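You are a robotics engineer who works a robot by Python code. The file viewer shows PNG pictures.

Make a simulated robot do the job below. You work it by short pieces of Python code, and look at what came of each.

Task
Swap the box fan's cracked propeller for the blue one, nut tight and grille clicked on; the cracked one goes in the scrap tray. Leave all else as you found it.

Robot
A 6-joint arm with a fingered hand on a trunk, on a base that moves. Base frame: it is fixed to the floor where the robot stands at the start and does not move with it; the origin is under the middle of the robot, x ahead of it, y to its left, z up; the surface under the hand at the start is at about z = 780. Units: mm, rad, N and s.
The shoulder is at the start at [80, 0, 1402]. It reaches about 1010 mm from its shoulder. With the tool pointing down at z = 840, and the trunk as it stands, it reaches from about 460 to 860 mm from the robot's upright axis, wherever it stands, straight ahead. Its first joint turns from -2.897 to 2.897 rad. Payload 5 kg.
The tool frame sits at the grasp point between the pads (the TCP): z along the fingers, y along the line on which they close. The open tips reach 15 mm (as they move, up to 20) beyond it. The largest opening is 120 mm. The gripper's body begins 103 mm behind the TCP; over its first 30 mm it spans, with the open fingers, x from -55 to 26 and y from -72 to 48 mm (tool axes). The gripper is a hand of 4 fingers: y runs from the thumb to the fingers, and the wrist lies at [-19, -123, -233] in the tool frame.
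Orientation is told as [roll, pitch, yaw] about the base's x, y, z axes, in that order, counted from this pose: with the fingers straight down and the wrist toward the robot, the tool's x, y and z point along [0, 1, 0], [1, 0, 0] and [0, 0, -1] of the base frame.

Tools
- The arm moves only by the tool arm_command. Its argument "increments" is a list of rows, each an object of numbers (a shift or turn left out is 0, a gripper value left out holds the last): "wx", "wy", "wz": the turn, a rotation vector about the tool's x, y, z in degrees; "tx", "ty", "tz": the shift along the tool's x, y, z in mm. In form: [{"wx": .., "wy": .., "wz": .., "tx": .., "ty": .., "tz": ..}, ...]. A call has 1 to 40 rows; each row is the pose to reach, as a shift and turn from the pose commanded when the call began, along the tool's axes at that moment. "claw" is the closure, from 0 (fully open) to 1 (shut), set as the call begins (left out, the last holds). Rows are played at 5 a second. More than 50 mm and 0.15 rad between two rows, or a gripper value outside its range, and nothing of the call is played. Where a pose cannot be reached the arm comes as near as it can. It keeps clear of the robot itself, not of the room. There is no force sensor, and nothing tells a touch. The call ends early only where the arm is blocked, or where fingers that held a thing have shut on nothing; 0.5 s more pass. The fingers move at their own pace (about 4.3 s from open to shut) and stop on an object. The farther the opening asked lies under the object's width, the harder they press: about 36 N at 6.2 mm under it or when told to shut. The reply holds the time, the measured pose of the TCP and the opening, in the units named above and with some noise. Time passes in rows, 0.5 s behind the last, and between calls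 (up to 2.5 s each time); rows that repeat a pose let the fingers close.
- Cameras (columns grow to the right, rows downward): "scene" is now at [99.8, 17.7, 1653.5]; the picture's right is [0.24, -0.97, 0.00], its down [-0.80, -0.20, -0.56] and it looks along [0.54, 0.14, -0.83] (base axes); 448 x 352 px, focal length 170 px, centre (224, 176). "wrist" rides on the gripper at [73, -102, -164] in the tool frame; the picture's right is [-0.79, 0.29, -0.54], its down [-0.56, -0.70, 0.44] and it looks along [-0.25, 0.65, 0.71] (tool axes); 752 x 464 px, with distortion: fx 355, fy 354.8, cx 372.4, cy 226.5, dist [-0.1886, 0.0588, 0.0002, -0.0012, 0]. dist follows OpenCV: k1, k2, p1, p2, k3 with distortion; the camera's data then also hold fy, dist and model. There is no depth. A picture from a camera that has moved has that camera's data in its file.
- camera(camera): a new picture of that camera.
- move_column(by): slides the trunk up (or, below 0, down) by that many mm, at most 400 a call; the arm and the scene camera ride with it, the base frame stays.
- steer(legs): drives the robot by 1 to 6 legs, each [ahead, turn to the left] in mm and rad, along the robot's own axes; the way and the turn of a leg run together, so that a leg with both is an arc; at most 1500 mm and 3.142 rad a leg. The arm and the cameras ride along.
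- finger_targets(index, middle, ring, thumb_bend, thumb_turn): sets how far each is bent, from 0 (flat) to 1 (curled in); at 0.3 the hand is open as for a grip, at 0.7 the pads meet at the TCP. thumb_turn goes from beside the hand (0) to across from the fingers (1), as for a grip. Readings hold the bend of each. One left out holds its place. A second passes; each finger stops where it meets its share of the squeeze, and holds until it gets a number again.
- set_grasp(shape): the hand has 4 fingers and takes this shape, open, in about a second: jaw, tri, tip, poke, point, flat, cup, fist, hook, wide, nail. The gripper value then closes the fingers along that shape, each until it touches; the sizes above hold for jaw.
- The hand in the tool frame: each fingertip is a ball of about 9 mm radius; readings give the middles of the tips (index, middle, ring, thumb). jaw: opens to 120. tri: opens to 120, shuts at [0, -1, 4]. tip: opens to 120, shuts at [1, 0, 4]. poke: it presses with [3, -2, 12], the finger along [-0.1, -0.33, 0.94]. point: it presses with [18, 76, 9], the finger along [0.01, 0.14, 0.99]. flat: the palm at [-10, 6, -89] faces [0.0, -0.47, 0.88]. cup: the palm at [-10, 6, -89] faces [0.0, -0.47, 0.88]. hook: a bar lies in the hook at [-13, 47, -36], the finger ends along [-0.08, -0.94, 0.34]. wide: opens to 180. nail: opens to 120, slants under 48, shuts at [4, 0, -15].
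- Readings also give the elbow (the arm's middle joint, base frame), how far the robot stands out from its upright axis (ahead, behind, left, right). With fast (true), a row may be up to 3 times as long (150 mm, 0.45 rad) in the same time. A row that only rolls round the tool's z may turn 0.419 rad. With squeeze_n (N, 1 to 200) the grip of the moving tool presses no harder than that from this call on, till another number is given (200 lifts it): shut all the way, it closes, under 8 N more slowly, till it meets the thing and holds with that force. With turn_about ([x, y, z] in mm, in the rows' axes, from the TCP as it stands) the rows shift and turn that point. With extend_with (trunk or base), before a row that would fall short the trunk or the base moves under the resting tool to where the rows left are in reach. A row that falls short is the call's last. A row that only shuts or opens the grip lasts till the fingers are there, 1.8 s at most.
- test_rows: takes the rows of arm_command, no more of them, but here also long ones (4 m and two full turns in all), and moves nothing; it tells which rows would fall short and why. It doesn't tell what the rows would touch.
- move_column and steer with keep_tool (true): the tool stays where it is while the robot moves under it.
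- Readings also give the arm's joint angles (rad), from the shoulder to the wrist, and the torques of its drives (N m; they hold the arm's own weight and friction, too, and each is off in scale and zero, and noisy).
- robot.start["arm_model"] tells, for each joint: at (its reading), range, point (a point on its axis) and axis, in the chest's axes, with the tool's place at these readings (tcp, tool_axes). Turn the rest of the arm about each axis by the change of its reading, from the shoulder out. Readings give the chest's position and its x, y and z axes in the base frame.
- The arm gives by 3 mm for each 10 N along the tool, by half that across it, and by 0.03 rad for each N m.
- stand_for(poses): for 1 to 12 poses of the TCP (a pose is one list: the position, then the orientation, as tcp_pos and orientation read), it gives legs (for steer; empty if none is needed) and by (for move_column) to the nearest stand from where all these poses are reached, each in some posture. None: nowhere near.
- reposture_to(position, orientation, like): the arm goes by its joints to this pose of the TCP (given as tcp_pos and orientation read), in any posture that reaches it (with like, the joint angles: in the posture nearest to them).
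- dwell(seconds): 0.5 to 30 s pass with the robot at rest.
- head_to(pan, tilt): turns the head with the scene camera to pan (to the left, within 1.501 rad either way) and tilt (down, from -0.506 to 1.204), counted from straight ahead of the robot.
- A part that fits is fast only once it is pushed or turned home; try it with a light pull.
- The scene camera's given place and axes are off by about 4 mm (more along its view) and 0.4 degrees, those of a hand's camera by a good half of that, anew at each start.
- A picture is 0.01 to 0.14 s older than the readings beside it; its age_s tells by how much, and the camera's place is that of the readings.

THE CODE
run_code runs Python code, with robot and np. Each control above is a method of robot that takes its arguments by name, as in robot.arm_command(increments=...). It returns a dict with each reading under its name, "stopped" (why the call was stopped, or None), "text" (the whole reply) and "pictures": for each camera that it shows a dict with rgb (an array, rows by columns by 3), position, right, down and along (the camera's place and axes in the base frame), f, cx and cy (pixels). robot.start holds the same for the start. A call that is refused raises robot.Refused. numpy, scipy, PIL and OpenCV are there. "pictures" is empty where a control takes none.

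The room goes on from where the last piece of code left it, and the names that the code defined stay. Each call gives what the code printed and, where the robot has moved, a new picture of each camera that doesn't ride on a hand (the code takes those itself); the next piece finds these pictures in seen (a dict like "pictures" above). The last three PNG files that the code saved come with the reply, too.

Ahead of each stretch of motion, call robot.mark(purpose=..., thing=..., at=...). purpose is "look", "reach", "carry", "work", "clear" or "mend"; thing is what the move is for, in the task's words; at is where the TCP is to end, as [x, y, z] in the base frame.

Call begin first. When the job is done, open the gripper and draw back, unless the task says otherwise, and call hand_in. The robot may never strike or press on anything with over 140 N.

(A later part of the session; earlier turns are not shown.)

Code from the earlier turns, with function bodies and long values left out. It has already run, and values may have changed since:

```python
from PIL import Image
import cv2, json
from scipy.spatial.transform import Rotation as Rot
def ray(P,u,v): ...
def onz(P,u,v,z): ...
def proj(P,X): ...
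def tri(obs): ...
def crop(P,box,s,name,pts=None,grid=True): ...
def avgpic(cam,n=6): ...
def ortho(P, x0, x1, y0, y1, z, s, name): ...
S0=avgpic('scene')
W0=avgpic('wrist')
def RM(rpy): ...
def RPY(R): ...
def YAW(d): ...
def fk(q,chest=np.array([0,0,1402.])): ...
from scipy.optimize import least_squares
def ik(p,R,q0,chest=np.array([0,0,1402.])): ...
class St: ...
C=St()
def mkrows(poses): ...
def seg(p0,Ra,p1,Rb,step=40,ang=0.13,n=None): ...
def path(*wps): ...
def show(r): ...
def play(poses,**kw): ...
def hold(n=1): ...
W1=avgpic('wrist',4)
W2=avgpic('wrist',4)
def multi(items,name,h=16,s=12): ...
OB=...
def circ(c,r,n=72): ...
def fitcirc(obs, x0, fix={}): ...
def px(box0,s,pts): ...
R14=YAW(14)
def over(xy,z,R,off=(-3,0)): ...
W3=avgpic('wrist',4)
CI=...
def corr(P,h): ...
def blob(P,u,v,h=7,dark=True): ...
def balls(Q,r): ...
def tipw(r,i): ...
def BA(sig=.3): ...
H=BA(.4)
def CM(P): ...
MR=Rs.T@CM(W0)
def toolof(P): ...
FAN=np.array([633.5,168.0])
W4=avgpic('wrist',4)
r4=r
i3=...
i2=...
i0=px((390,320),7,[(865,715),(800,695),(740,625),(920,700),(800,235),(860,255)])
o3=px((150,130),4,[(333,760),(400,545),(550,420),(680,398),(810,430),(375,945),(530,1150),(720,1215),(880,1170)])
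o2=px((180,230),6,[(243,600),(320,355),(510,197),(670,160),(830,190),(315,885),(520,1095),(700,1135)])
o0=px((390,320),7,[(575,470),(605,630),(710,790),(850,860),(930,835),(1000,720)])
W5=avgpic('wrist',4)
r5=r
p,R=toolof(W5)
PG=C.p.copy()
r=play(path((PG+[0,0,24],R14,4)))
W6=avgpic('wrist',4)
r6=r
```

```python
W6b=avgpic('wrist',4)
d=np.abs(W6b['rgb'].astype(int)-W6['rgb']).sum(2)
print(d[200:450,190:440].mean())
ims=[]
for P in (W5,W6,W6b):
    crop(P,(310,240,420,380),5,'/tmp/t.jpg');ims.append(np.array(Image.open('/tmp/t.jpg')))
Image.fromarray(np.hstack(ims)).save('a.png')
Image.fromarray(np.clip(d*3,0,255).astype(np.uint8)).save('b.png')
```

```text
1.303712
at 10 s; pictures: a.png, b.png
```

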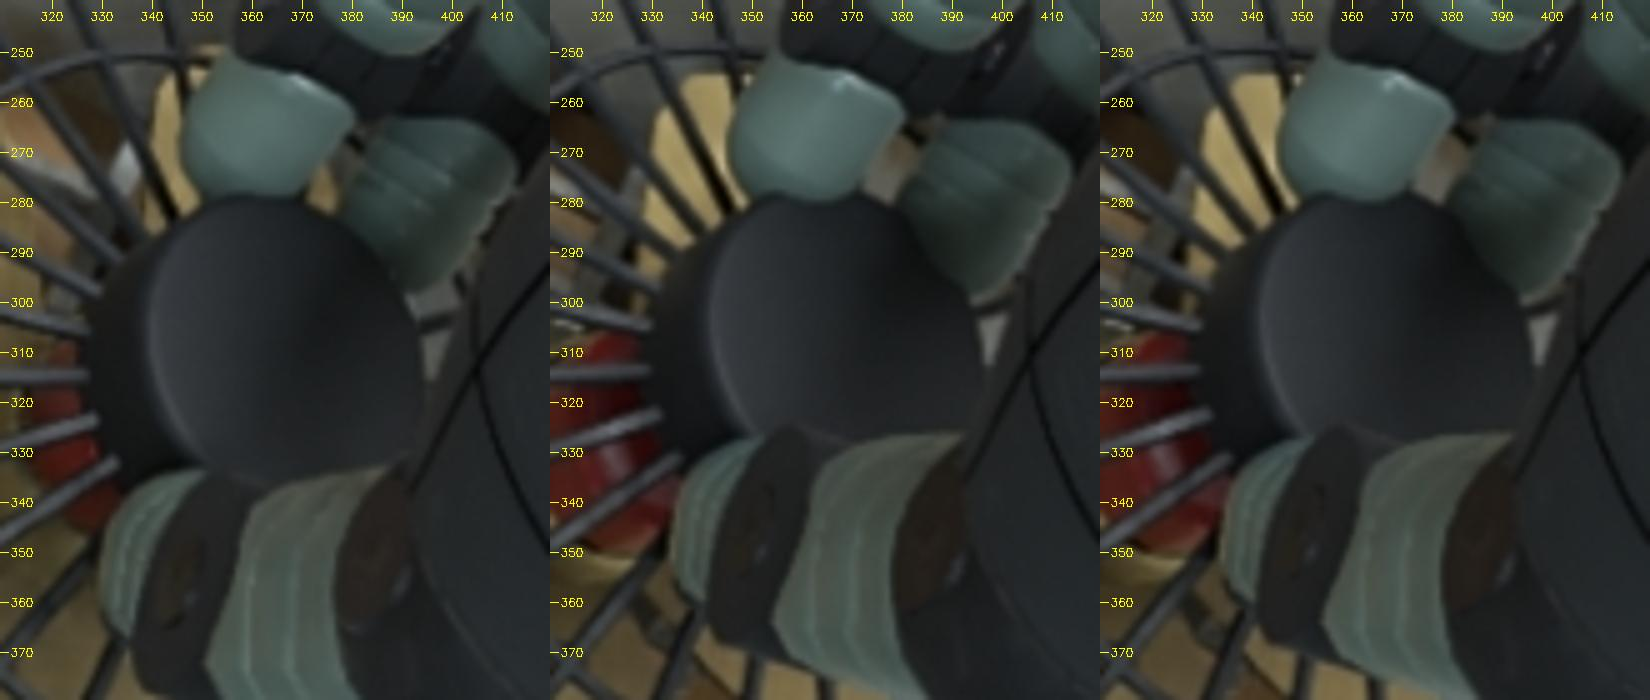

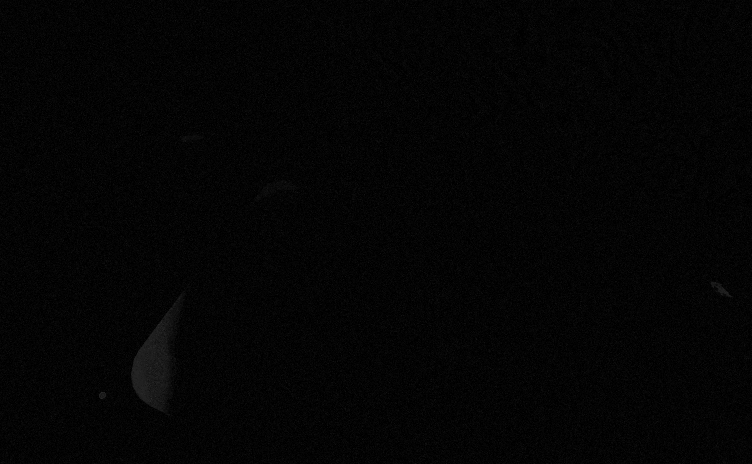

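```python
Q=corr(W5,H)
ro=px((180,180),5,[(80,750),(130,430),(330,210),(630,122),(860,170),(1285,1100),(200,1170),(400,1380),(1130,1370)])
ri=px((180,180),5,[(185,750),(225,470),(400,265),(250,1030),(450,1280),(770,1375),(1100,1260)])
sk=px((180,180),5,[(640,222),(760,240),(870,280),(500,248)])
a,_=fitcirc([(Q,ro)],[634,168,853,89.3],{3:89.3});print(a)
b,_=fitcirc([(Q,ri)],[634,168,853,78],{0:a[0],1:a[1],2:a[2]});print(b)
c,_=fitcirc([(Q,sk)],[634,168,843,78],{0:a[0],1:a[1],3:b[3]});print(c)
GR=np.array([700,-140.]);RG=YAW(0)
robot.mark(purpose='carry',thing='grille',at=[700,-140,830])
r=play(path((PG+[0,-3,38],R14,10),(PG+[3,-20,46],R14,20),([690,-85,932],YAW(3),30),([699,-128,918],RG,25),([700,-140,890],RG,20),([700,-140,850],RG,16)))
W7=avgpic('wrist',4);r7=r
crop(W7,(0,0,752,464),2,'a.png')
```

```text
[630.47 167.53 856.85  89.3 ]
[630.47 167.53 856.85  77.81]
[630.47 167.53 846.67  77.81]
t 14.1 stopped None | tcp [700.1, -140.4, 849.2] rpy [-0.23  0.17  0.17] | cmd [ 700. -140.  850.] [0. 0. 0.] | gap 24.4
   tips [[12.0, 20.8, 5.5], [-10.9, 23.1, 5.1], [-33.5, -4.3, -77.5], [0.4, -25.1, 4.3]] bend [0.62, 0.61, 1.0, 0.6, 1.0] 
   q [0.309, 0.37, 0.0, 1.45, 0.194, -1.206, -0.325] tau [1.18, 18.04, -0.99, 11.31, 0.22, 1.22, -0.01] chest [0.3, -0.3, 1402.1]
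at 14 s; pictures: scene, a.png
```

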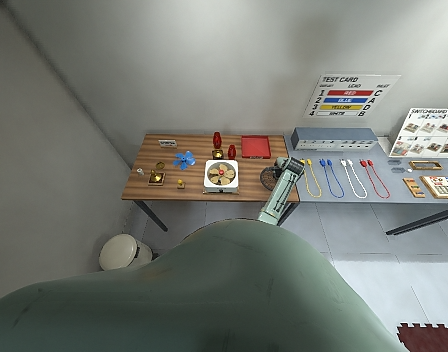

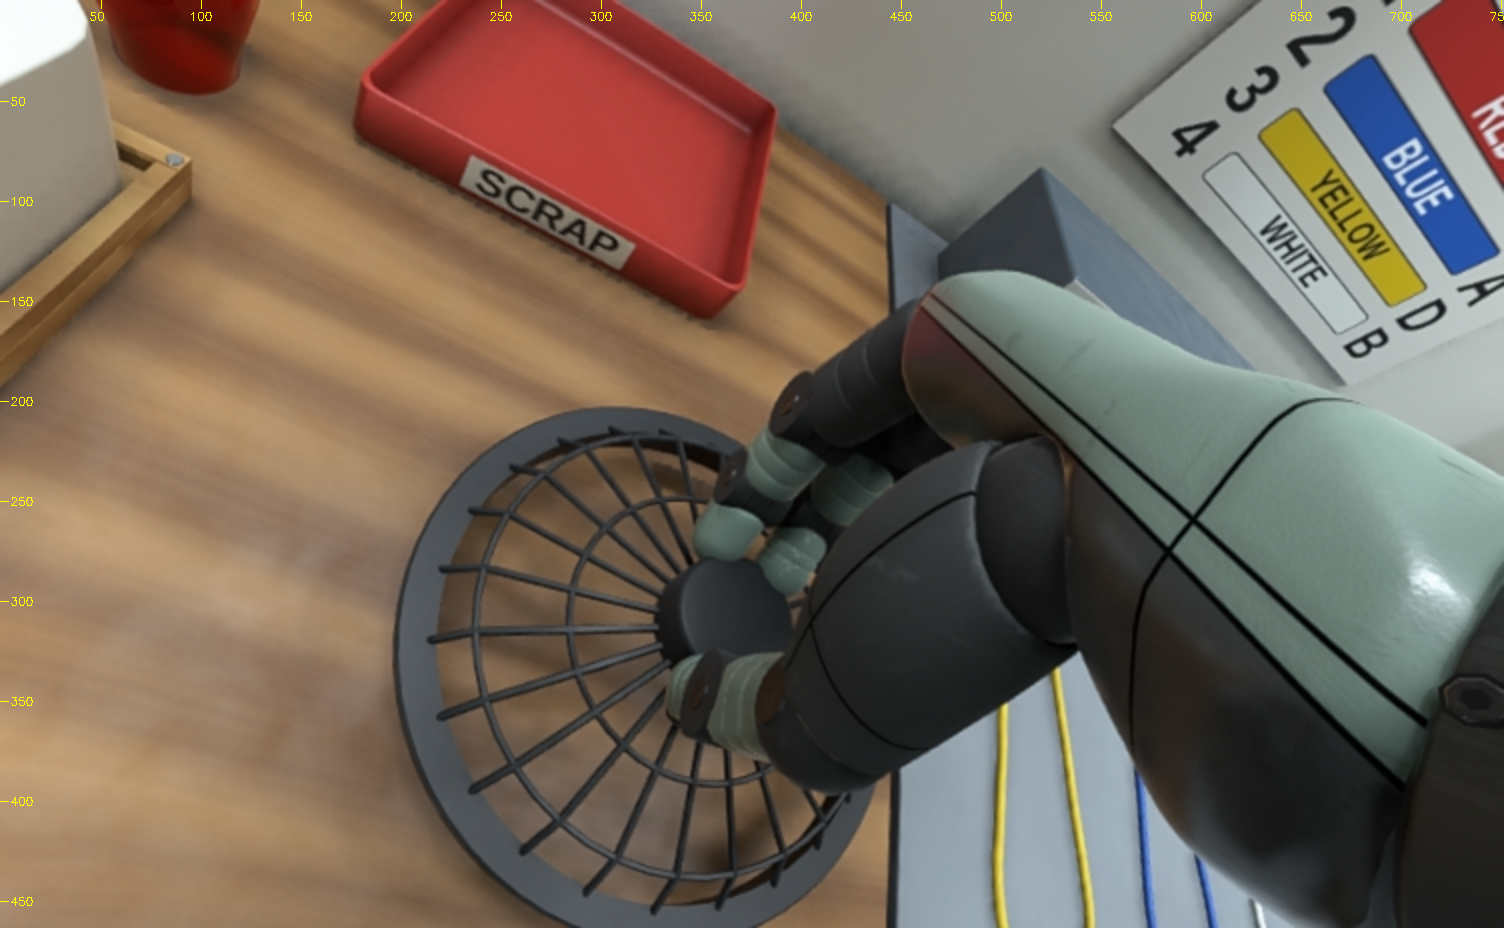

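```python
S2=seen['scene']
r=play(path(([700,-140,834],RG,8),([700,-140,826],RG,4)))
W8=avgpic('wrist',4);r8=r
crop(W8,(150,180,480,464),4,'a.png');crop(S2,(195,150,285,200),14,'b.png')
```

```text
t 15.2 stopped None | tcp [700.0, -140.6, 827.7] rpy [-0.17  0.    0.  ] | cmd [ 700. -140.  826.] [0. 0. 0.] | gap 24.4
   tips [[12.0, 20.8, 5.5], [-10.9, 23.1, 5.1], [-33.5, -4.3, -77.5], [0.4, -25.1, 4.3]] bend [0.62, 0.61, 1.0, 0.6, 1.0] 
   q [0.309, 0.363, 0.0, 1.391, 0.202, -1.14, -0.339] tau [0.16, 16.25, -0.48, 10.55, 0.08, 0.95, -0.22] chest [-0.4, -0.1, 1402.2]
at 15 s; pictures: scene, a.png, b.png
```

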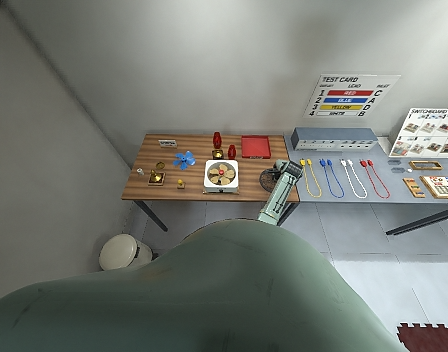

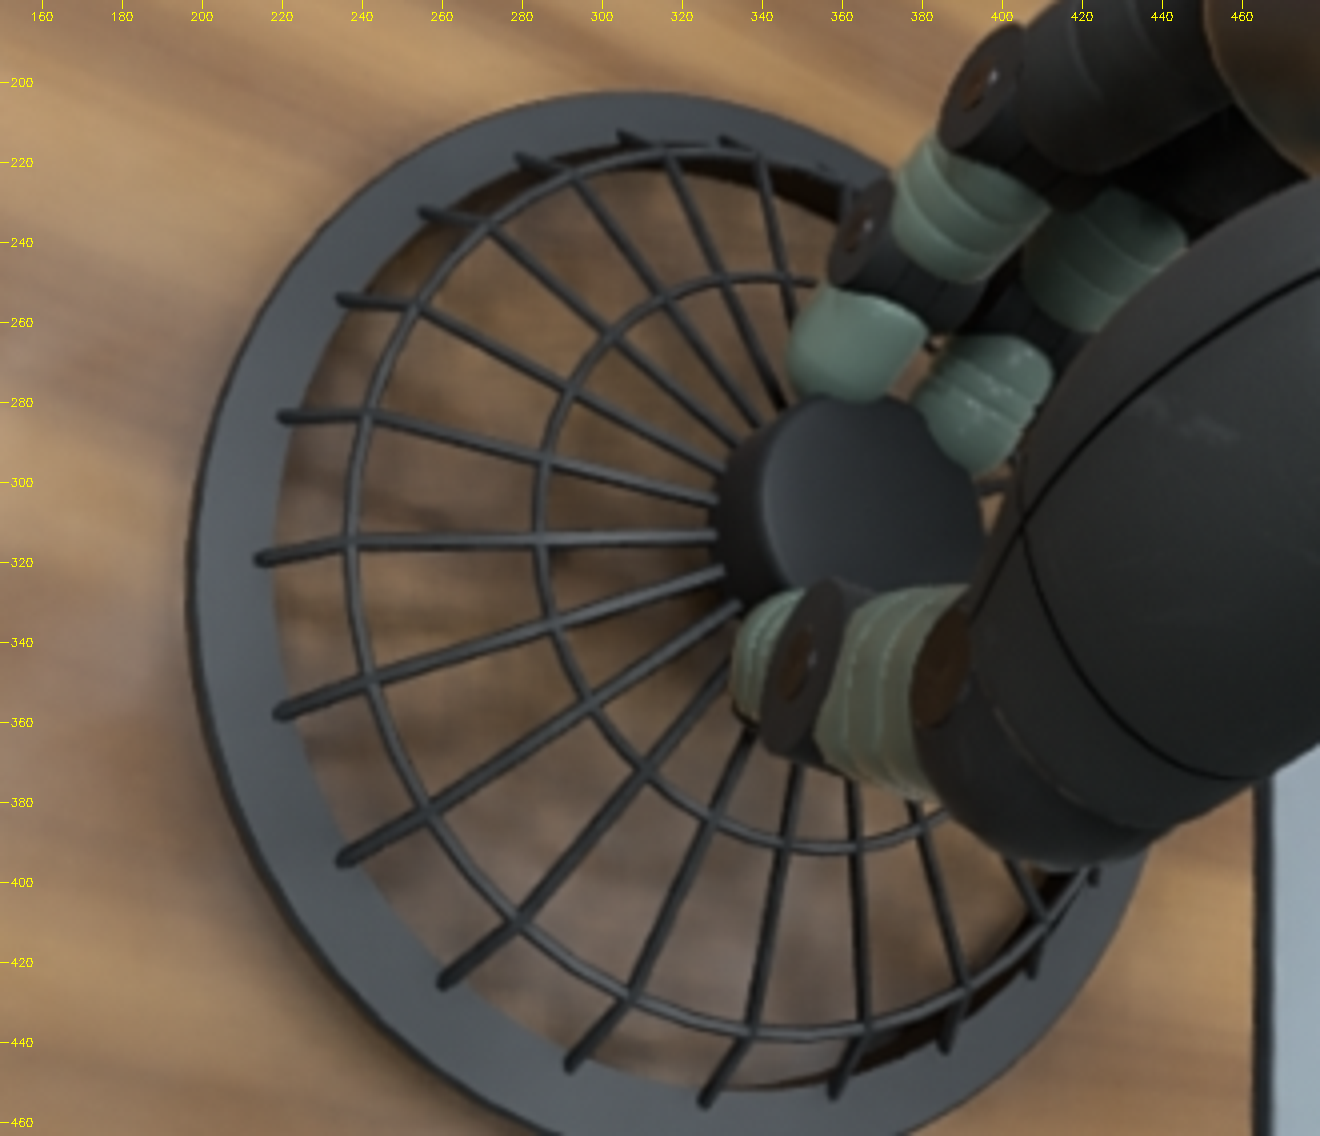

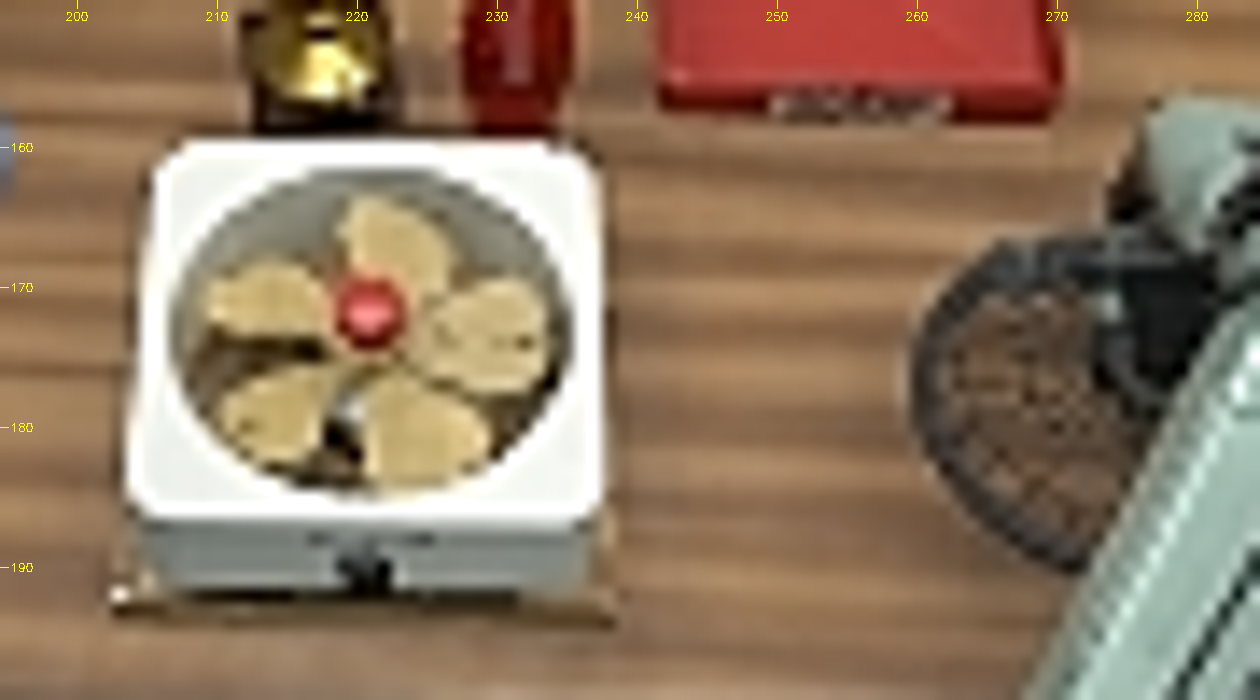

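```python
def snap(n=4):
    P=avgpic('wrist',n);P['r']=C.last;return P
robot.mark(purpose='clear',thing='grille',at=[700,-140,860])
r=play(hold(4)+path(([700,-140,838],RG,6),([698,-136,865],RG,27)),claw=0.5)
W9=snap()
robot.mark(purpose='reach',thing='nut',at=[633,168,870])
r=play(path(([685,-90,905],YAW(2),40),([645,85,925],YAW(10),42)))
W10=snap()
r=play(path(([633,168,915],R14,30)))
W11=snap()
crop(W10,(0,0,752,464),2,'a.png');crop(W11,(180,180,480,464),5,'b.png')
W4['r']=r4;W5['r']=r5;W6['r']=r6;W7['r']=r7;W8['r']=r8;W0['r']=robot.start
for P in (W0,W4,W5,W6,W7,W8,W9,W10,W11):
    r=P['r'];Rm=RM(r['orientation']);pf,Rf,_=fk(r['joint angles'],np.array(r['chest position']))
    print(Rm.T@(P['position']-r['tcp_pos']),np.degrees(Rot.from_matrix(Rm.T@CM(P)@MR.T).as_rotvec()),pf-r['tcp_pos'])
```

```text
t 18.5 stopped None | tcp [697.4, -136.0, 866.0] rpy [0.11 0.06 0.11] | cmd [ 698. -136.  865.] [0. 0. 0.] | gap 60.1
   tips [[11.2, 38.9, 4.9], [-10.6, 39.3, 4.9], [-32.7, -7.8, -66.0], [-0.4, -39.6, 4.3]] bend [0.5, 0.5, 0.95, 0.5, 1.0] 
   q [0.305, 0.365, 0.0, 1.504, 0.194, -1.253, -0.307] tau [1.24, 17.03, -0.53, 11.38, 0.3, 1.25, -0.03] chest [0.2, -0.2, 1402.1]
t 20.4 stopped None | tcp [642.6, 85.3, 925.0] rpy [0.06 0.17 9.8 ] | cmd [645.  85. 925.] [ 0.  0. 10.] | gap 60.1
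   tips [[11.2, 38.9, 4.9], [-10.6, 39.3, 4.9], [-32.7, -7.8, -66.0], [-0.4, -39.6, 4.3]] bend [0.5, 0.5, 0.95, 0.5, 1.0] 
   q [-0.099, 0.246, 0.0, 1.866, 0.045, -1.471, -0.063] tau [1.67, 14.93, -0.26, 11.46, 0.14, 1.26, -0.07] chest [1.0, -2.0, 1402.2]
t 21.6 stopped None | tcp [632.3, 166.8, 913.4] rpy [-0.17  0.   13.92] | cmd [633. 168. 915.] [ 0.  0. 14.] | gap 60.1
   tips [[11.2, 38.9, 4.9], [-10.6, 39.3, 4.9], [-32.7, -7.8, -66.0], [-0.4, -39.6, 4.3]] bend [0.5, 0.5, 0.95, 0.5, 1.0] 
   q [-0.267, 0.25, 0.0, 1.826, -0.016, -1.429, 0.019] tau [1.92, 15.72, -0.3, 11.55, -0.05, 1.52, -0.01] chest [0.6, -1.5, 1402.2]
[  74.67 -101.44 -163.15] [-0.05  0.14 -0.07] [-0.97  0.37  0.1 ]
[  74.67 -102.12 -164.09] [-0.18  0.03 -0.09] [-0.29  0.81 -0.2 ]
[  74.09 -101.31 -163.44] [ 0.01  0.2  -0.11] [ 0.01 -0.12 -0.8 ]
[  72.81 -100.65 -164.03] [-0.14 -0.05 -0.04] [ 0.77 -0.78 -0.22]
[  73.86 -102.87 -163.19] [ 0.04  0.03 -0.15] [-0.3  -0.1   0.22]
[  73.31 -101.5  -163.02] [-0.12  0.02 -0.21] [-0.67  0.89 -1.62]
[  74.83 -103.52 -163.95] [ 0.01  0.01 -0.08] [-0.87  0.51 -0.55]
[  72.94 -101.68 -163.72] [-0.05  0.01 -0.25] [ 0.88 -2.78  0.34]
[  74.83 -102.28 -164.63] [-0.04  0.08 -0.09] [ 1.41 -0.45  1.74]
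at 22 s; pictures: scene, a.png, b.png
```

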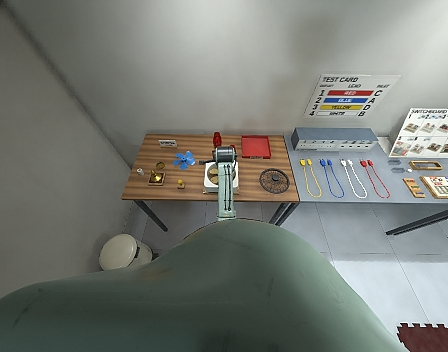

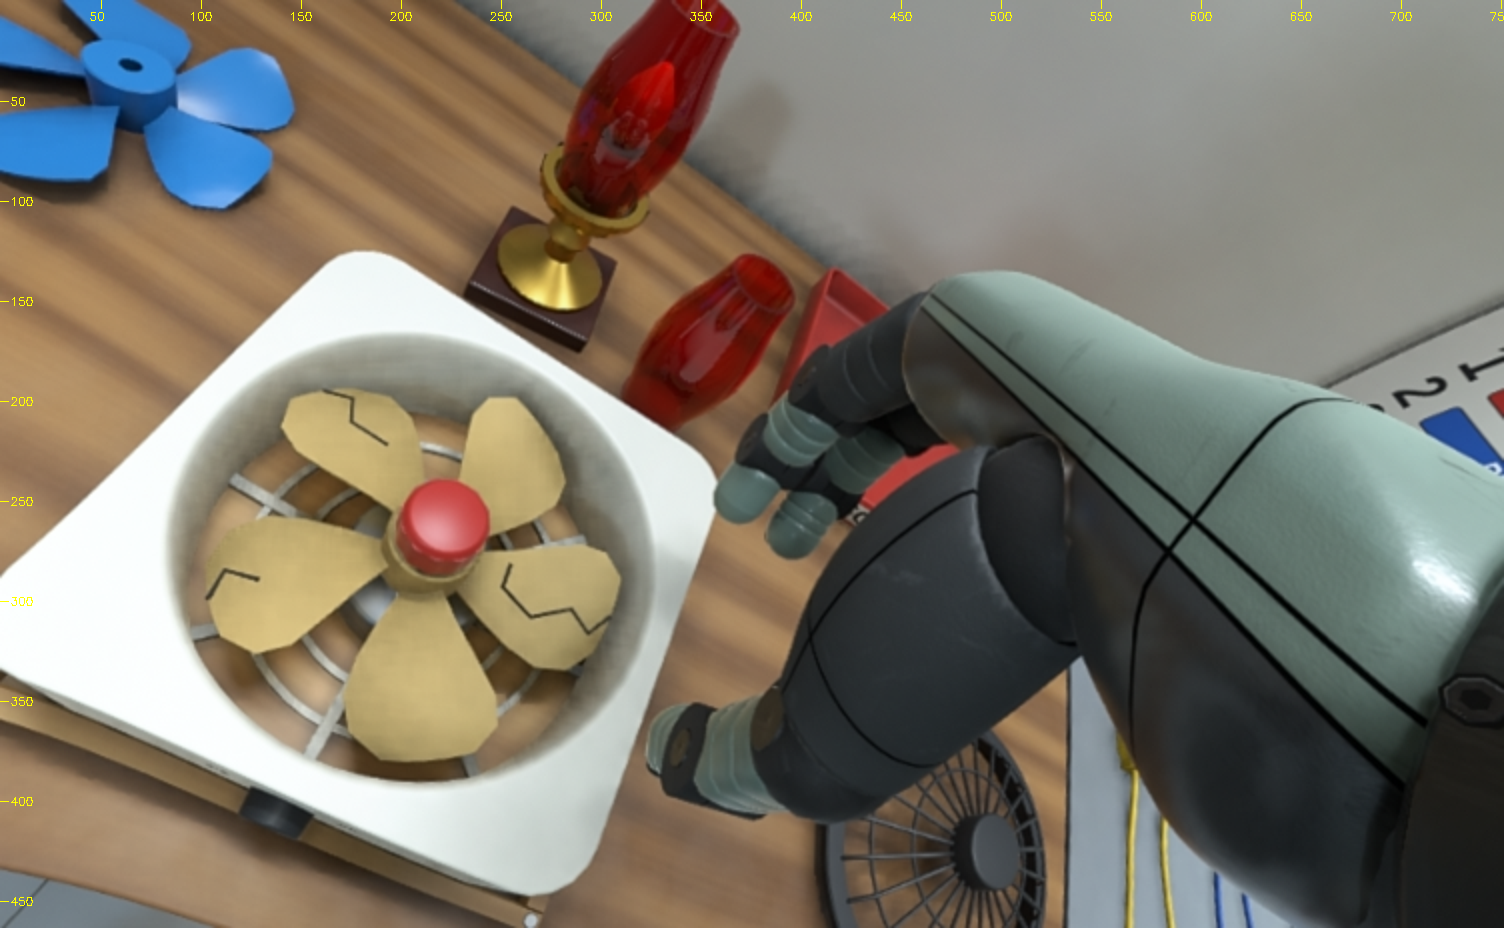

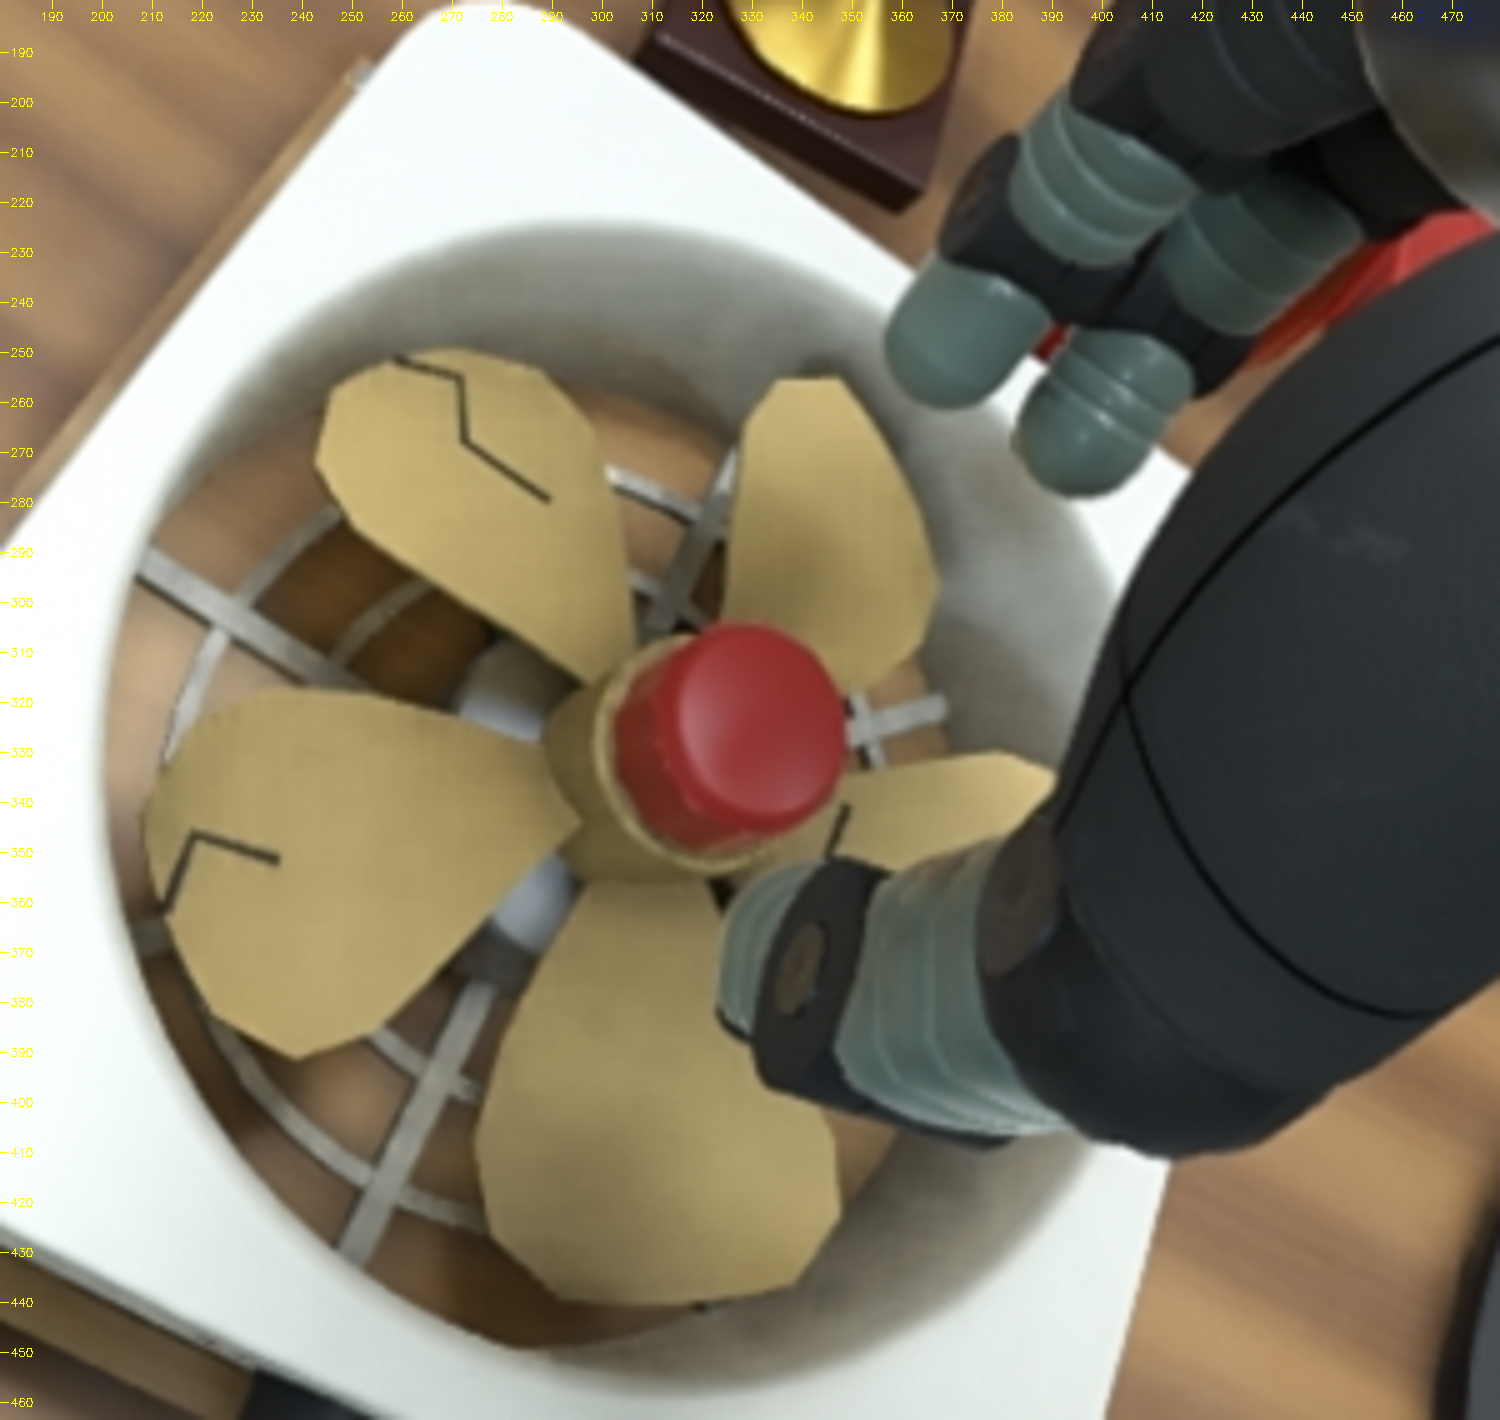

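```python
crop(W10,(180,225,260,305),14,'a.png');crop(W11,(280,290,360,370),14,'b.png')
```

```text
at 22 s; pictures: a.png, b.png
```

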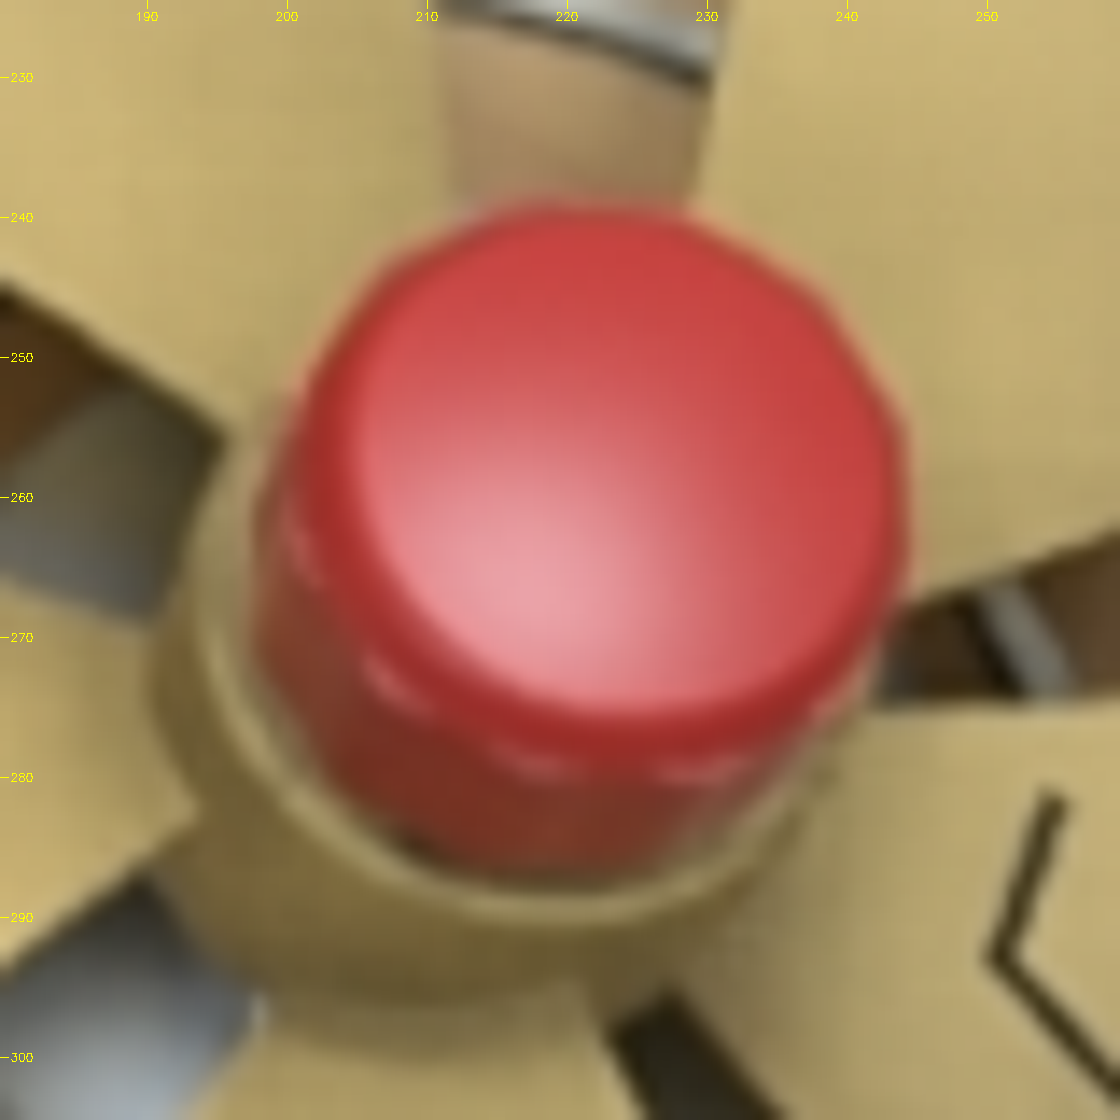

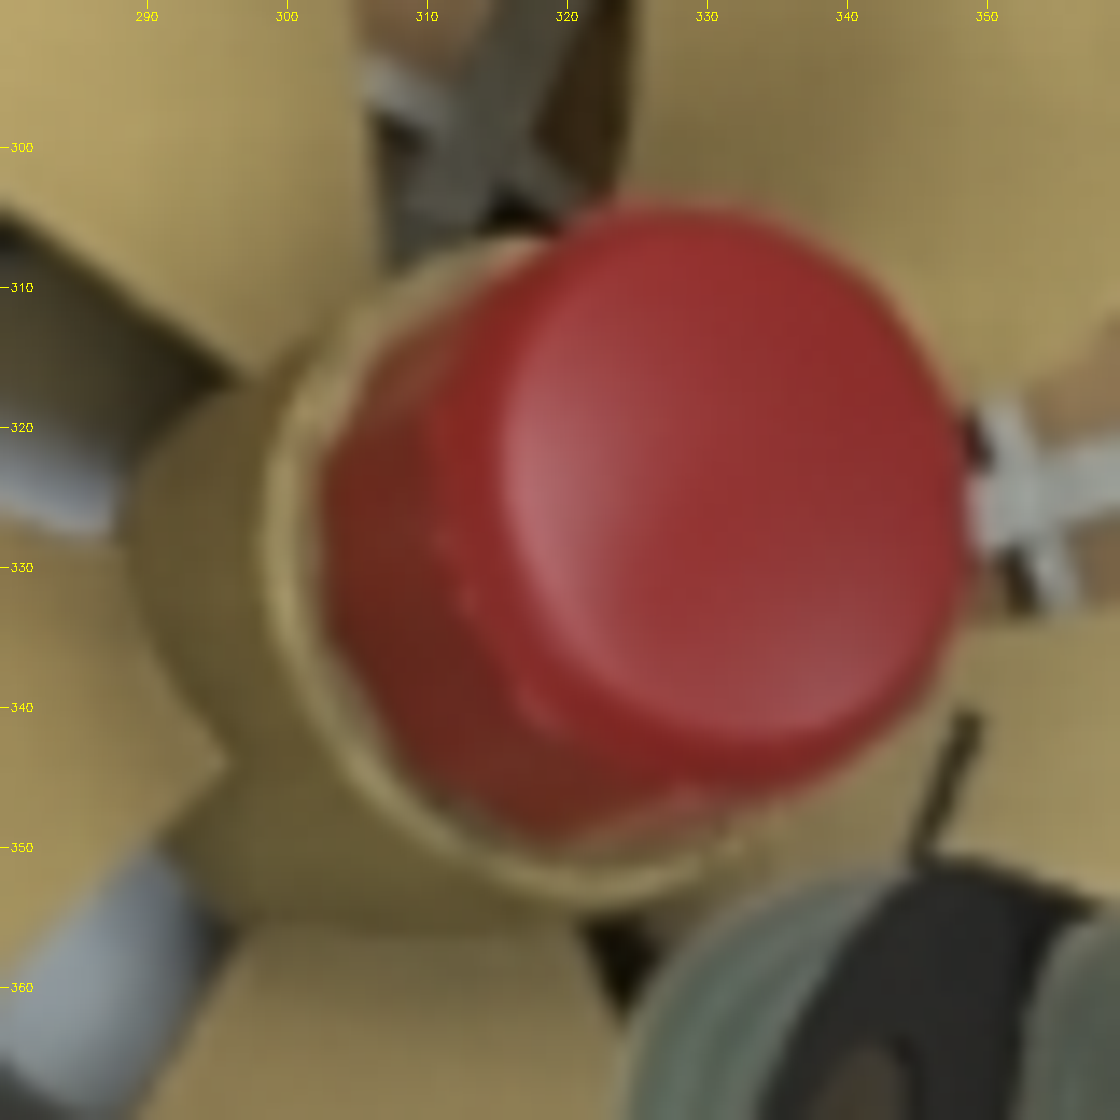

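```python
MP=np.array([74.0,-101.9,-163.7]); MR=Rot.from_rotvec(np.radians([-.06,.05,-.12])).as_matrix()@MR
MR=Rot.from_matrix(MR).as_matrix()
W1['r']=dict(tcp_pos=[589.0,289.2,1010.4],orientation=[.004,.002,.139]);W2['r']=dict(tcp_pos=[619.1,169.55,984.55],orientation=np.radians([-.17,.2,14.27]));W3['r']=dict(tcp_pos=[628.3,170.9,913.7],orientation=np.radians([-.23,.23,14.27]))
def tool(P):
    p1,R1=toolof(P);r=P['r'];R2=RM(r['orientation'])
    R=Rot.from_matrix(np.stack([R1,R2])).mean([2,1]).as_matrix()
    p1=P['position']-R@MP
    return (p1+np.array(r['tcp_pos']))/2,R
def camat(P,p,R,h):
    Q=dict(P);M=R@MR;Q['position']=p+R@MP;Q['right'],Q['down'],Q['along']=M.T
    return corr(Q,h)
def cam(P,h=None,e=None):
    if 'T' not in P:P['T']=tool(P)
    p,R=P['T']
    if e is None:e=P.get('e')
    if e is not None: p=p+e[:3];R=Rot.from_rotvec(np.radians(e[3:])).as_matrix()@R
    return camat(P,p,R,H if h is None else h)
def camT(P,h=None): return camat(P,np.zeros(3),np.eye(3),H if h is None else h)
def nrm(P,pts):
    K=np.array([[P['f'],0,P['cx']],[0,P['fy'],P['cy']],[0,0,1.]])
    p=cv2.undistortPointsIter(np.array(pts,float).reshape(-1,1,2),K,np.array(P['dist']),None,None,(3,100,1e-9))[:,0]
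    return np.c_[p,np.ones(len(p))]
for P in (W4,W5,W6,W10,W11):
    Q=cam(P)
    OB['blue'].append((P,*blob(P,*proj(Q,[716.6,441.4,805.3])[0],h=9)))
    if P is not W10: OB['nFL'].append((P,*blob(P,*proj(Q,[515,242.2,796.7])[0],dark=False)))
print(OB['blue'][-1][1:])
CI['nut']=([(W10,px((180,225),14,[(350,440),(400,585),(500,675),(630,715),(780,675),(875,570),(890,470),(800,315),(600,220),(450,260),(375,345)])),(W11,px((280,290),14,[(502,460),(540,610),(640,710),(760,745),(880,700),(950,580),(940,440),(840,280),(680,215),(560,280)]))],[633,168,865,13])
CI['ohub']=([(W10,px((180,225),14,[(195,620),(230,740),(330,855),(450,912),(560,928),(700,900),(795,830)])),(W11,px((280,290),14,[(262,540),(285,670),(350,790),(470,880),(600,905),(700,885),(285,400),(520,238),(400,280)]))],[633,168,845,17])
def pp(box,s,x,y): return px(box,s,[(x,y)])[0]
OB['c1']=[(W10,*pp((0,0),2,225,571)),(W11,*pp((180,180),5,194,834)),(W5,*pp((180,180),5,226,824)),(W3,*pp((150,130),4,297,861))]
OB['c2']=[(W10,*pp((0,0),2,353,422)),(W11,*pp((180,180),5,465,441)),(W5,*pp((180,180),5,511,405)),(W3,*pp((150,130),4,512,549))]
TK=[([11,38.7,4.7],370.2,247.8,1.2),([-11.3,39.2,4.6],396.8,265.5,1.2),([-.2,-39.7,3.6],340.5,369,2.5)]
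def BA(sig=.3):
    views=[]
    for P in [o[0] for ob in OB.values() for o in ob]+[o[0] for c in CI.values() for o in c[0]]:
        if not any(P is v for v in views):views.append(P)
    vi={id(v):i for i,v in enumerate(views)}
    x0=[np.zeros(6),np.zeros(6*len(views))]+[tri(o)[0] for o in OB.values()]+[np.array(c[1],float) for c in CI.values()]
    sp=np.cumsum([len(a) for a in x0])[:-1]
    N={id(p_):nrm(P,p_) for c in CI.values() for P,p_ in c[0]}
    def f(x):
        parts=np.split(x,sp);h=parts[0];E=parts[1].reshape(-1,6);out=[h[:3]/2.3,h[3:]/.25,(E[:,:3]/.5).ravel(),(E[:,3:]/.06).ravel()]
        cs=[cam(v,h,e) for v,e in zip(views,E)];T=camT(W0,h)
        for X,u,v,s in TK: out.append((proj(T,X)[0]-[u,v])/s)
        for X,o in zip(parts[2:],OB.values()):
            for P,u,v in o: out.append((proj(cs[vi[id(P)]],X)[0]-[u,v])/sig)
        for X,c in zip(parts[2+len(OB):],CI.values()):
            for P,p_ in c[0]:
                Q=cs[vi[id(P)]];d=N[id(p_)]@CM(Q).T;q=Q['position']+d*((X[2]-Q['position'][2])/d[:,2:])
                out.append((np.hypot(q[:,0]-X[0],q[:,1]-X[1])-X[3])/.7)
        return np.concatenate(out)
    s=least_squares(f,np.concatenate(x0));parts=np.split(s.x,sp)
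    sd=np.split(np.sqrt(np.diag(np.linalg.inv(s.jac.T@s.jac))),sp)
    print('h',parts[0],sd[0],'rms',np.sqrt(np.mean(s.fun**2)))
    for k,a,b in zip(list(OB)+list(CI),parts[2:],sd[2:]):print(k,a,b)
    for v,e in zip(views,parts[1].reshape(-1,6)):v['e']=e
    return parts[0],dict(zip(list(OB)+list(CI),parts[2:]))
H,G=BA()
a=G['nut'];b=G['ohub']
pts=np.vstack([circ(a[:3],a[3],36),circ(b[:3],b[3],36),circ([b[0],b[1],b[2]-24],b[3],36),circ([a[0],a[1],a[2]-5],14.5,36)])
crop(cam(W11),(280,290,360,370),14,'b.png',pts)
```

```text
(np.float64(156.9904214559387), np.float64(75.11206896551724))
h [ 1.64 -2.41  0.35 -0.05 -0.27 -0.17] [0.66 0.77 1.91 0.13 0.12 0.13] rms 0.6413391063299283
blue [715.65 441.16 805.2 ] [1.3  0.82 1.58]
nFL [513.65 242.01 798.62] [1.32 0.79 1.59]
nBL [706.02 286.78 799.18] [1.55 0.75 2.17]
l1 [588.99 516.6  796.15] [1.42 0.93 1.84]
l2 [509.31 498.51 796.25] [1.41 0.96 1.78]
c1 [579.92 210.91 831.53] [1.34 0.71 2.07]
c2 [650.03 223.55 832.03] [1.49 0.68 2.04]
knob [632.76 168.01 889.78  19.33] [1.3  0.73 1.63 0.16]
ring [633.69 167.68 854.29  88.94] [1.33 0.75 1.64 0.34]
hub [715.44 441.03 803.97  16.58] [1.37 0.84 1.7  0.17]
nut [632.79 167.75 866.45  12.54] [1.56 0.72 2.26 0.18]
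ohub [631.93 167.69 849.9   17.07] [1.63 0.75 2.77 0.29]
at 22 s; pictures: b.png
```

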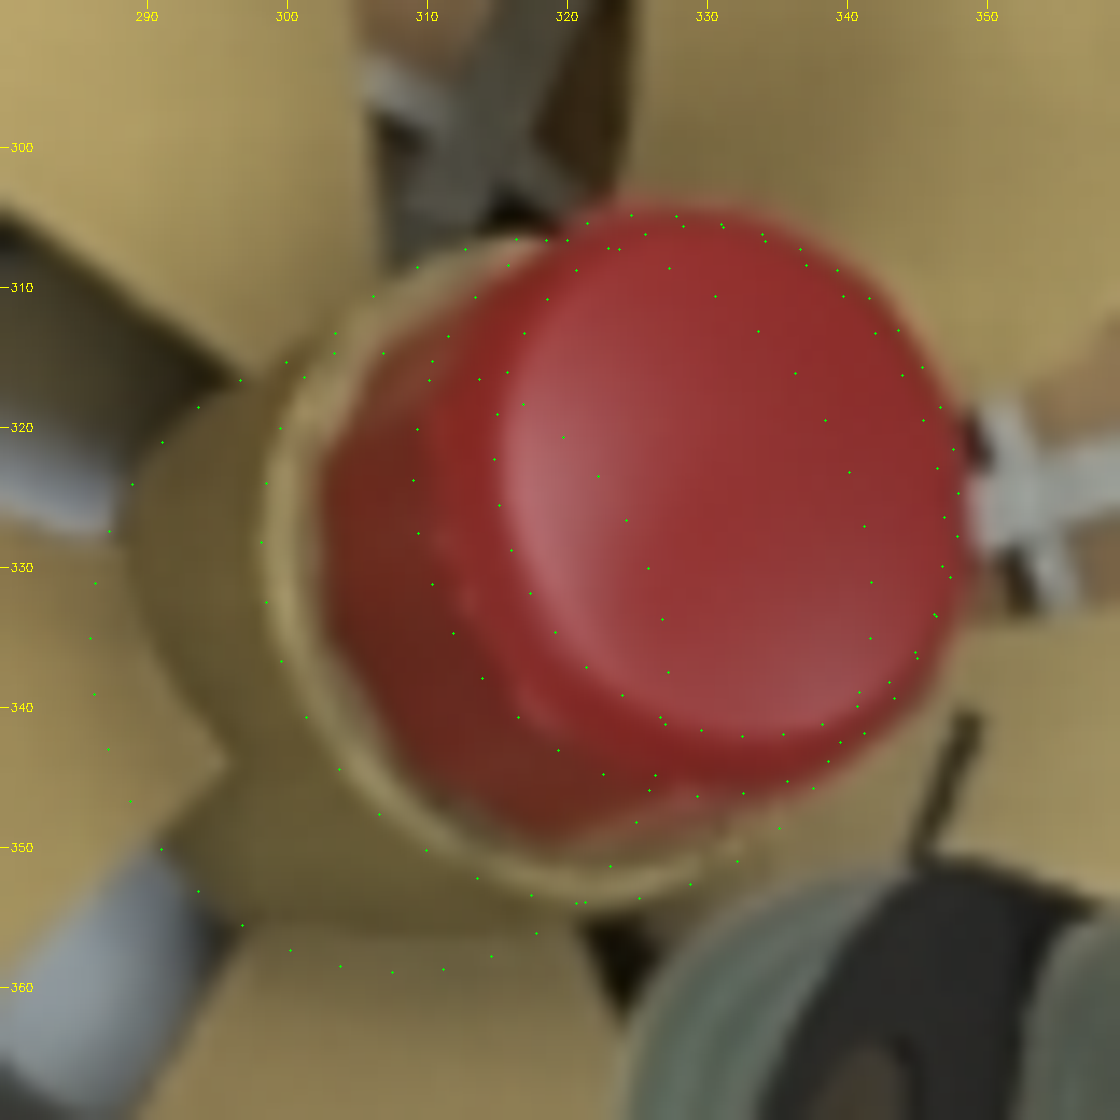

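```python
AX=np.array([633.3,168.0])
def at(z): return np.array([AX[0],AX[1],z])
for a0,a1 in ((-60,120),(-75,135),(-85,150)):
    ps=[(at(864),YAW(a)) for a in np.linspace(a0,a1,12)]
    print(a0,a1,robot.test_rows(increments=mkrows(ps))['text'])
print(C.last['text'])
print(tri([(cam(W2),407,120),(cam(W6),451,68)]),tri([(cam(W10),382,141),(S0,232,146)]))
```

```text
-60 120 every row is in reach
fingertips at the last pose, as now bent (base frame): [[604.0, 196.0, 859.0], [623.0, 207.0, 859.0], [665.0, 177.0, 930.0], [653.0, 133.0, 860.0]]
-75 135 every row is in reach
fingertips at the last pose, as now bent (base frame): [[597.0, 188.0, 859.0], [613.0, 203.0, 859.0], [662.0, 185.0, 930.0], [661.0, 140.0, 860.0]]
-85 150 every row is in reach
fingertips at the last pose, as now bent (base frame): [[594.0, 178.0, 859.0], [605.0, 197.0, 859.0], [656.0, 192.0, 930.0], [667.0, 148.0, 860.0]]
time: 21.6
tcp_pos: [632.3, 166.8, 913.4]
orientation: [-0.003, 0.0, 0.243]
finger_gap: 60.1
shape: tri
bend: [0.5, 0.5, 0.95, 0.5, 1.0]
fingertips: [[11.2, 38.9, 4.9], [-10.6, 39.3, 4.9], [-32.7, -7.8, -66.0], [-0.4, -39.6, 4.3]]
joint angles: [-0.267, 0.25, 0.0, 1.826, -0.016, -1.429, 0.019]
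joint torques: [1.92, 15.72, -0.3, 11.55, -0.05, 1.52, -0.01]
elbow: [213.7, 34.4, 1018.7]
joints allow a turn about the tool's z of: [1.571, -1.92]
trunk travel left (down, up): [-681.0, 159.0]
robot x, y, heading: [-0.2, -3.1, -0.002]
stands out: [716.0, 296.0, 338.0, 338.0]
chest position: [0.6, -1.5, 1402.2]
chest axes: [[1.0, -0.0001, 0.0], [0.0001, 1.0, 0.0001], [0.0, -0.0001, 1.0]]
head pan, tilt: [0.244, 0.977]
(array([814.72, 240.96, 969.48]), [[-0.3, -0.3], [0.4, 0.3]]) (array([840.06, 147.83, 873.62]), [[-0.9, -3.3], [0.4, 0.4]])
at 22 s; pictures: scene
```

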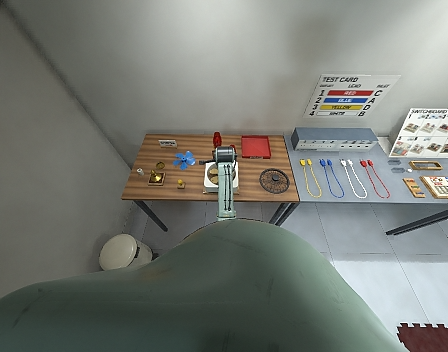

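```python
robot.mark(purpose='reach',thing='nut',at=at(863.5).tolist())
r=play(path((at(878),YAW(-70),10),(at(863.5),YAW(-70),6)),claw=0.6)
W12=snap()
pts=np.vstack([circ(G['nut'][:3],G['nut'][3],36),circ(G['ohub'][:3],17,36)])
crop(cam(W12),(300,230,440,390),7,'a.png',pts)
```

```text
t 24.9 stopped None | tcp [633.6, 168.0, 862.2] rpy [  0.     0.06 -69.96] | cmd [633.3 168.  863.5] [  0.   0. -70.] | gap 47.6
   tips [[11.4, 33.6, 5.4], [-11.3, 33.1, 4.1], [-33.5, -7.8, -64.4], [0.2, -34.4, 3.9]] bend [0.54, 0.54, 0.95, 0.54, 1.0] 
   q [-0.511, 0.485, 0.0, 1.304, -0.661, -1.84, 1.566] tau [1.2, 18.38, 0.9, 10.11, -1.47, 0.5, 0.0] chest [0.4, 0.5, 1402.5]
at 25 s; pictures: scene, a.png
```

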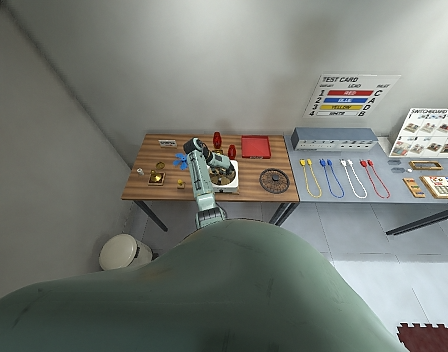

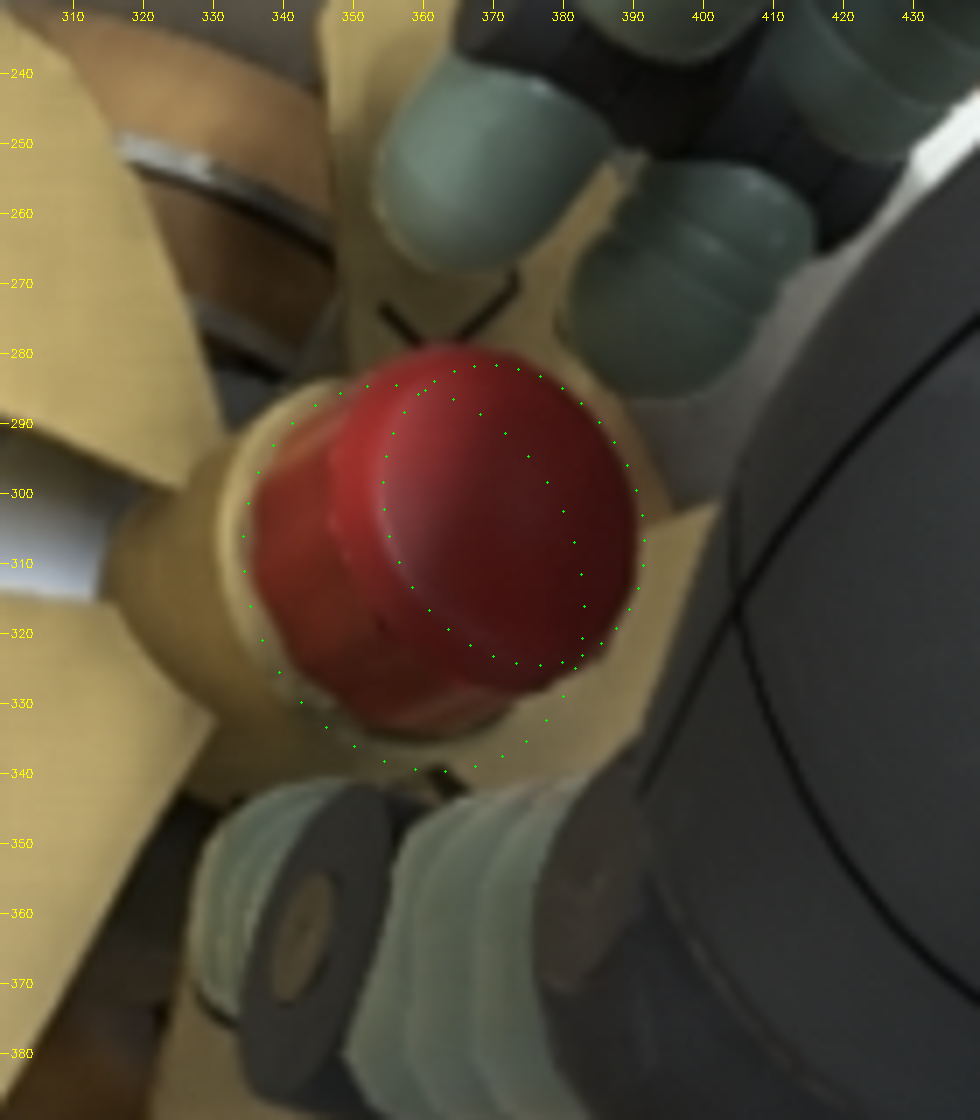

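```python
r=play(hold(6),claw=1,squeeze_n=30)
W13=snap()
robot.mark(purpose='work',thing='nut',at=at(863.5).tolist())
r=play(path((at(863.5),YAW(-30),10)))
W14=snap()
def side(Ps,box,s,name):
    ims=[]
    for P in Ps:
        crop(P,box,s,'/tmp/t.bmp');ims.append(np.array(Image.open('/tmp/t.bmp')))
    Image.fromarray(np.hstack(ims)).save(name)
side([W13,W14],(310,250,410,370),8,'a.png');side([W13,W14],(170,170,470,464),2.8,'b.png')
```

```text
t 27.5 stopped None | tcp [633.3, 168.0, 862.1] rpy [  0.11   0.   -69.79] | cmd [633.3 168.  863.5] [  0.   0. -70.] | gap 19.4
   tips [[12.1, 18.0, 4.4], [-12.6, 18.2, 4.8], [-33.0, -5.5, -77.0], [-0.1, -21.1, 3.2]] bend [0.64, 0.64, 1.0, 0.62, 1.0] 
   q [-0.511, 0.485, 0.0, 1.304, -0.665, -1.84, 1.566] tau [1.13, 19.63, 0.3, 10.76, -1.44, 0.2, 0.13] chest [0.3, 0.5, 1402.5]
t 29.2 stopped None | tcp [633.7, 168.1, 862.4] rpy [ -0.17  -0.29 -30.14] | cmd [633.3 168.  863.5] [  0.   0. -30.] | gap 18.7
   tips [[11.0, 17.8, 4.4], [-13.0, 18.5, 5.6], [-32.5, -4.6, -78.4], [-0.2, -20.2, 3.5]] bend [0.64, 0.64, 1.0, 0.62, 1.0] 
   q [-0.456, 0.286, 0.0, 1.614, -0.531, -1.513, 0.908] tau [1.44, 15.97, 0.66, 11.39, -1.15, 1.4, 0.17] chest [0.9, 0.3, 1402.5]
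at 29 s; pictures: scene, a.png, b.png
```

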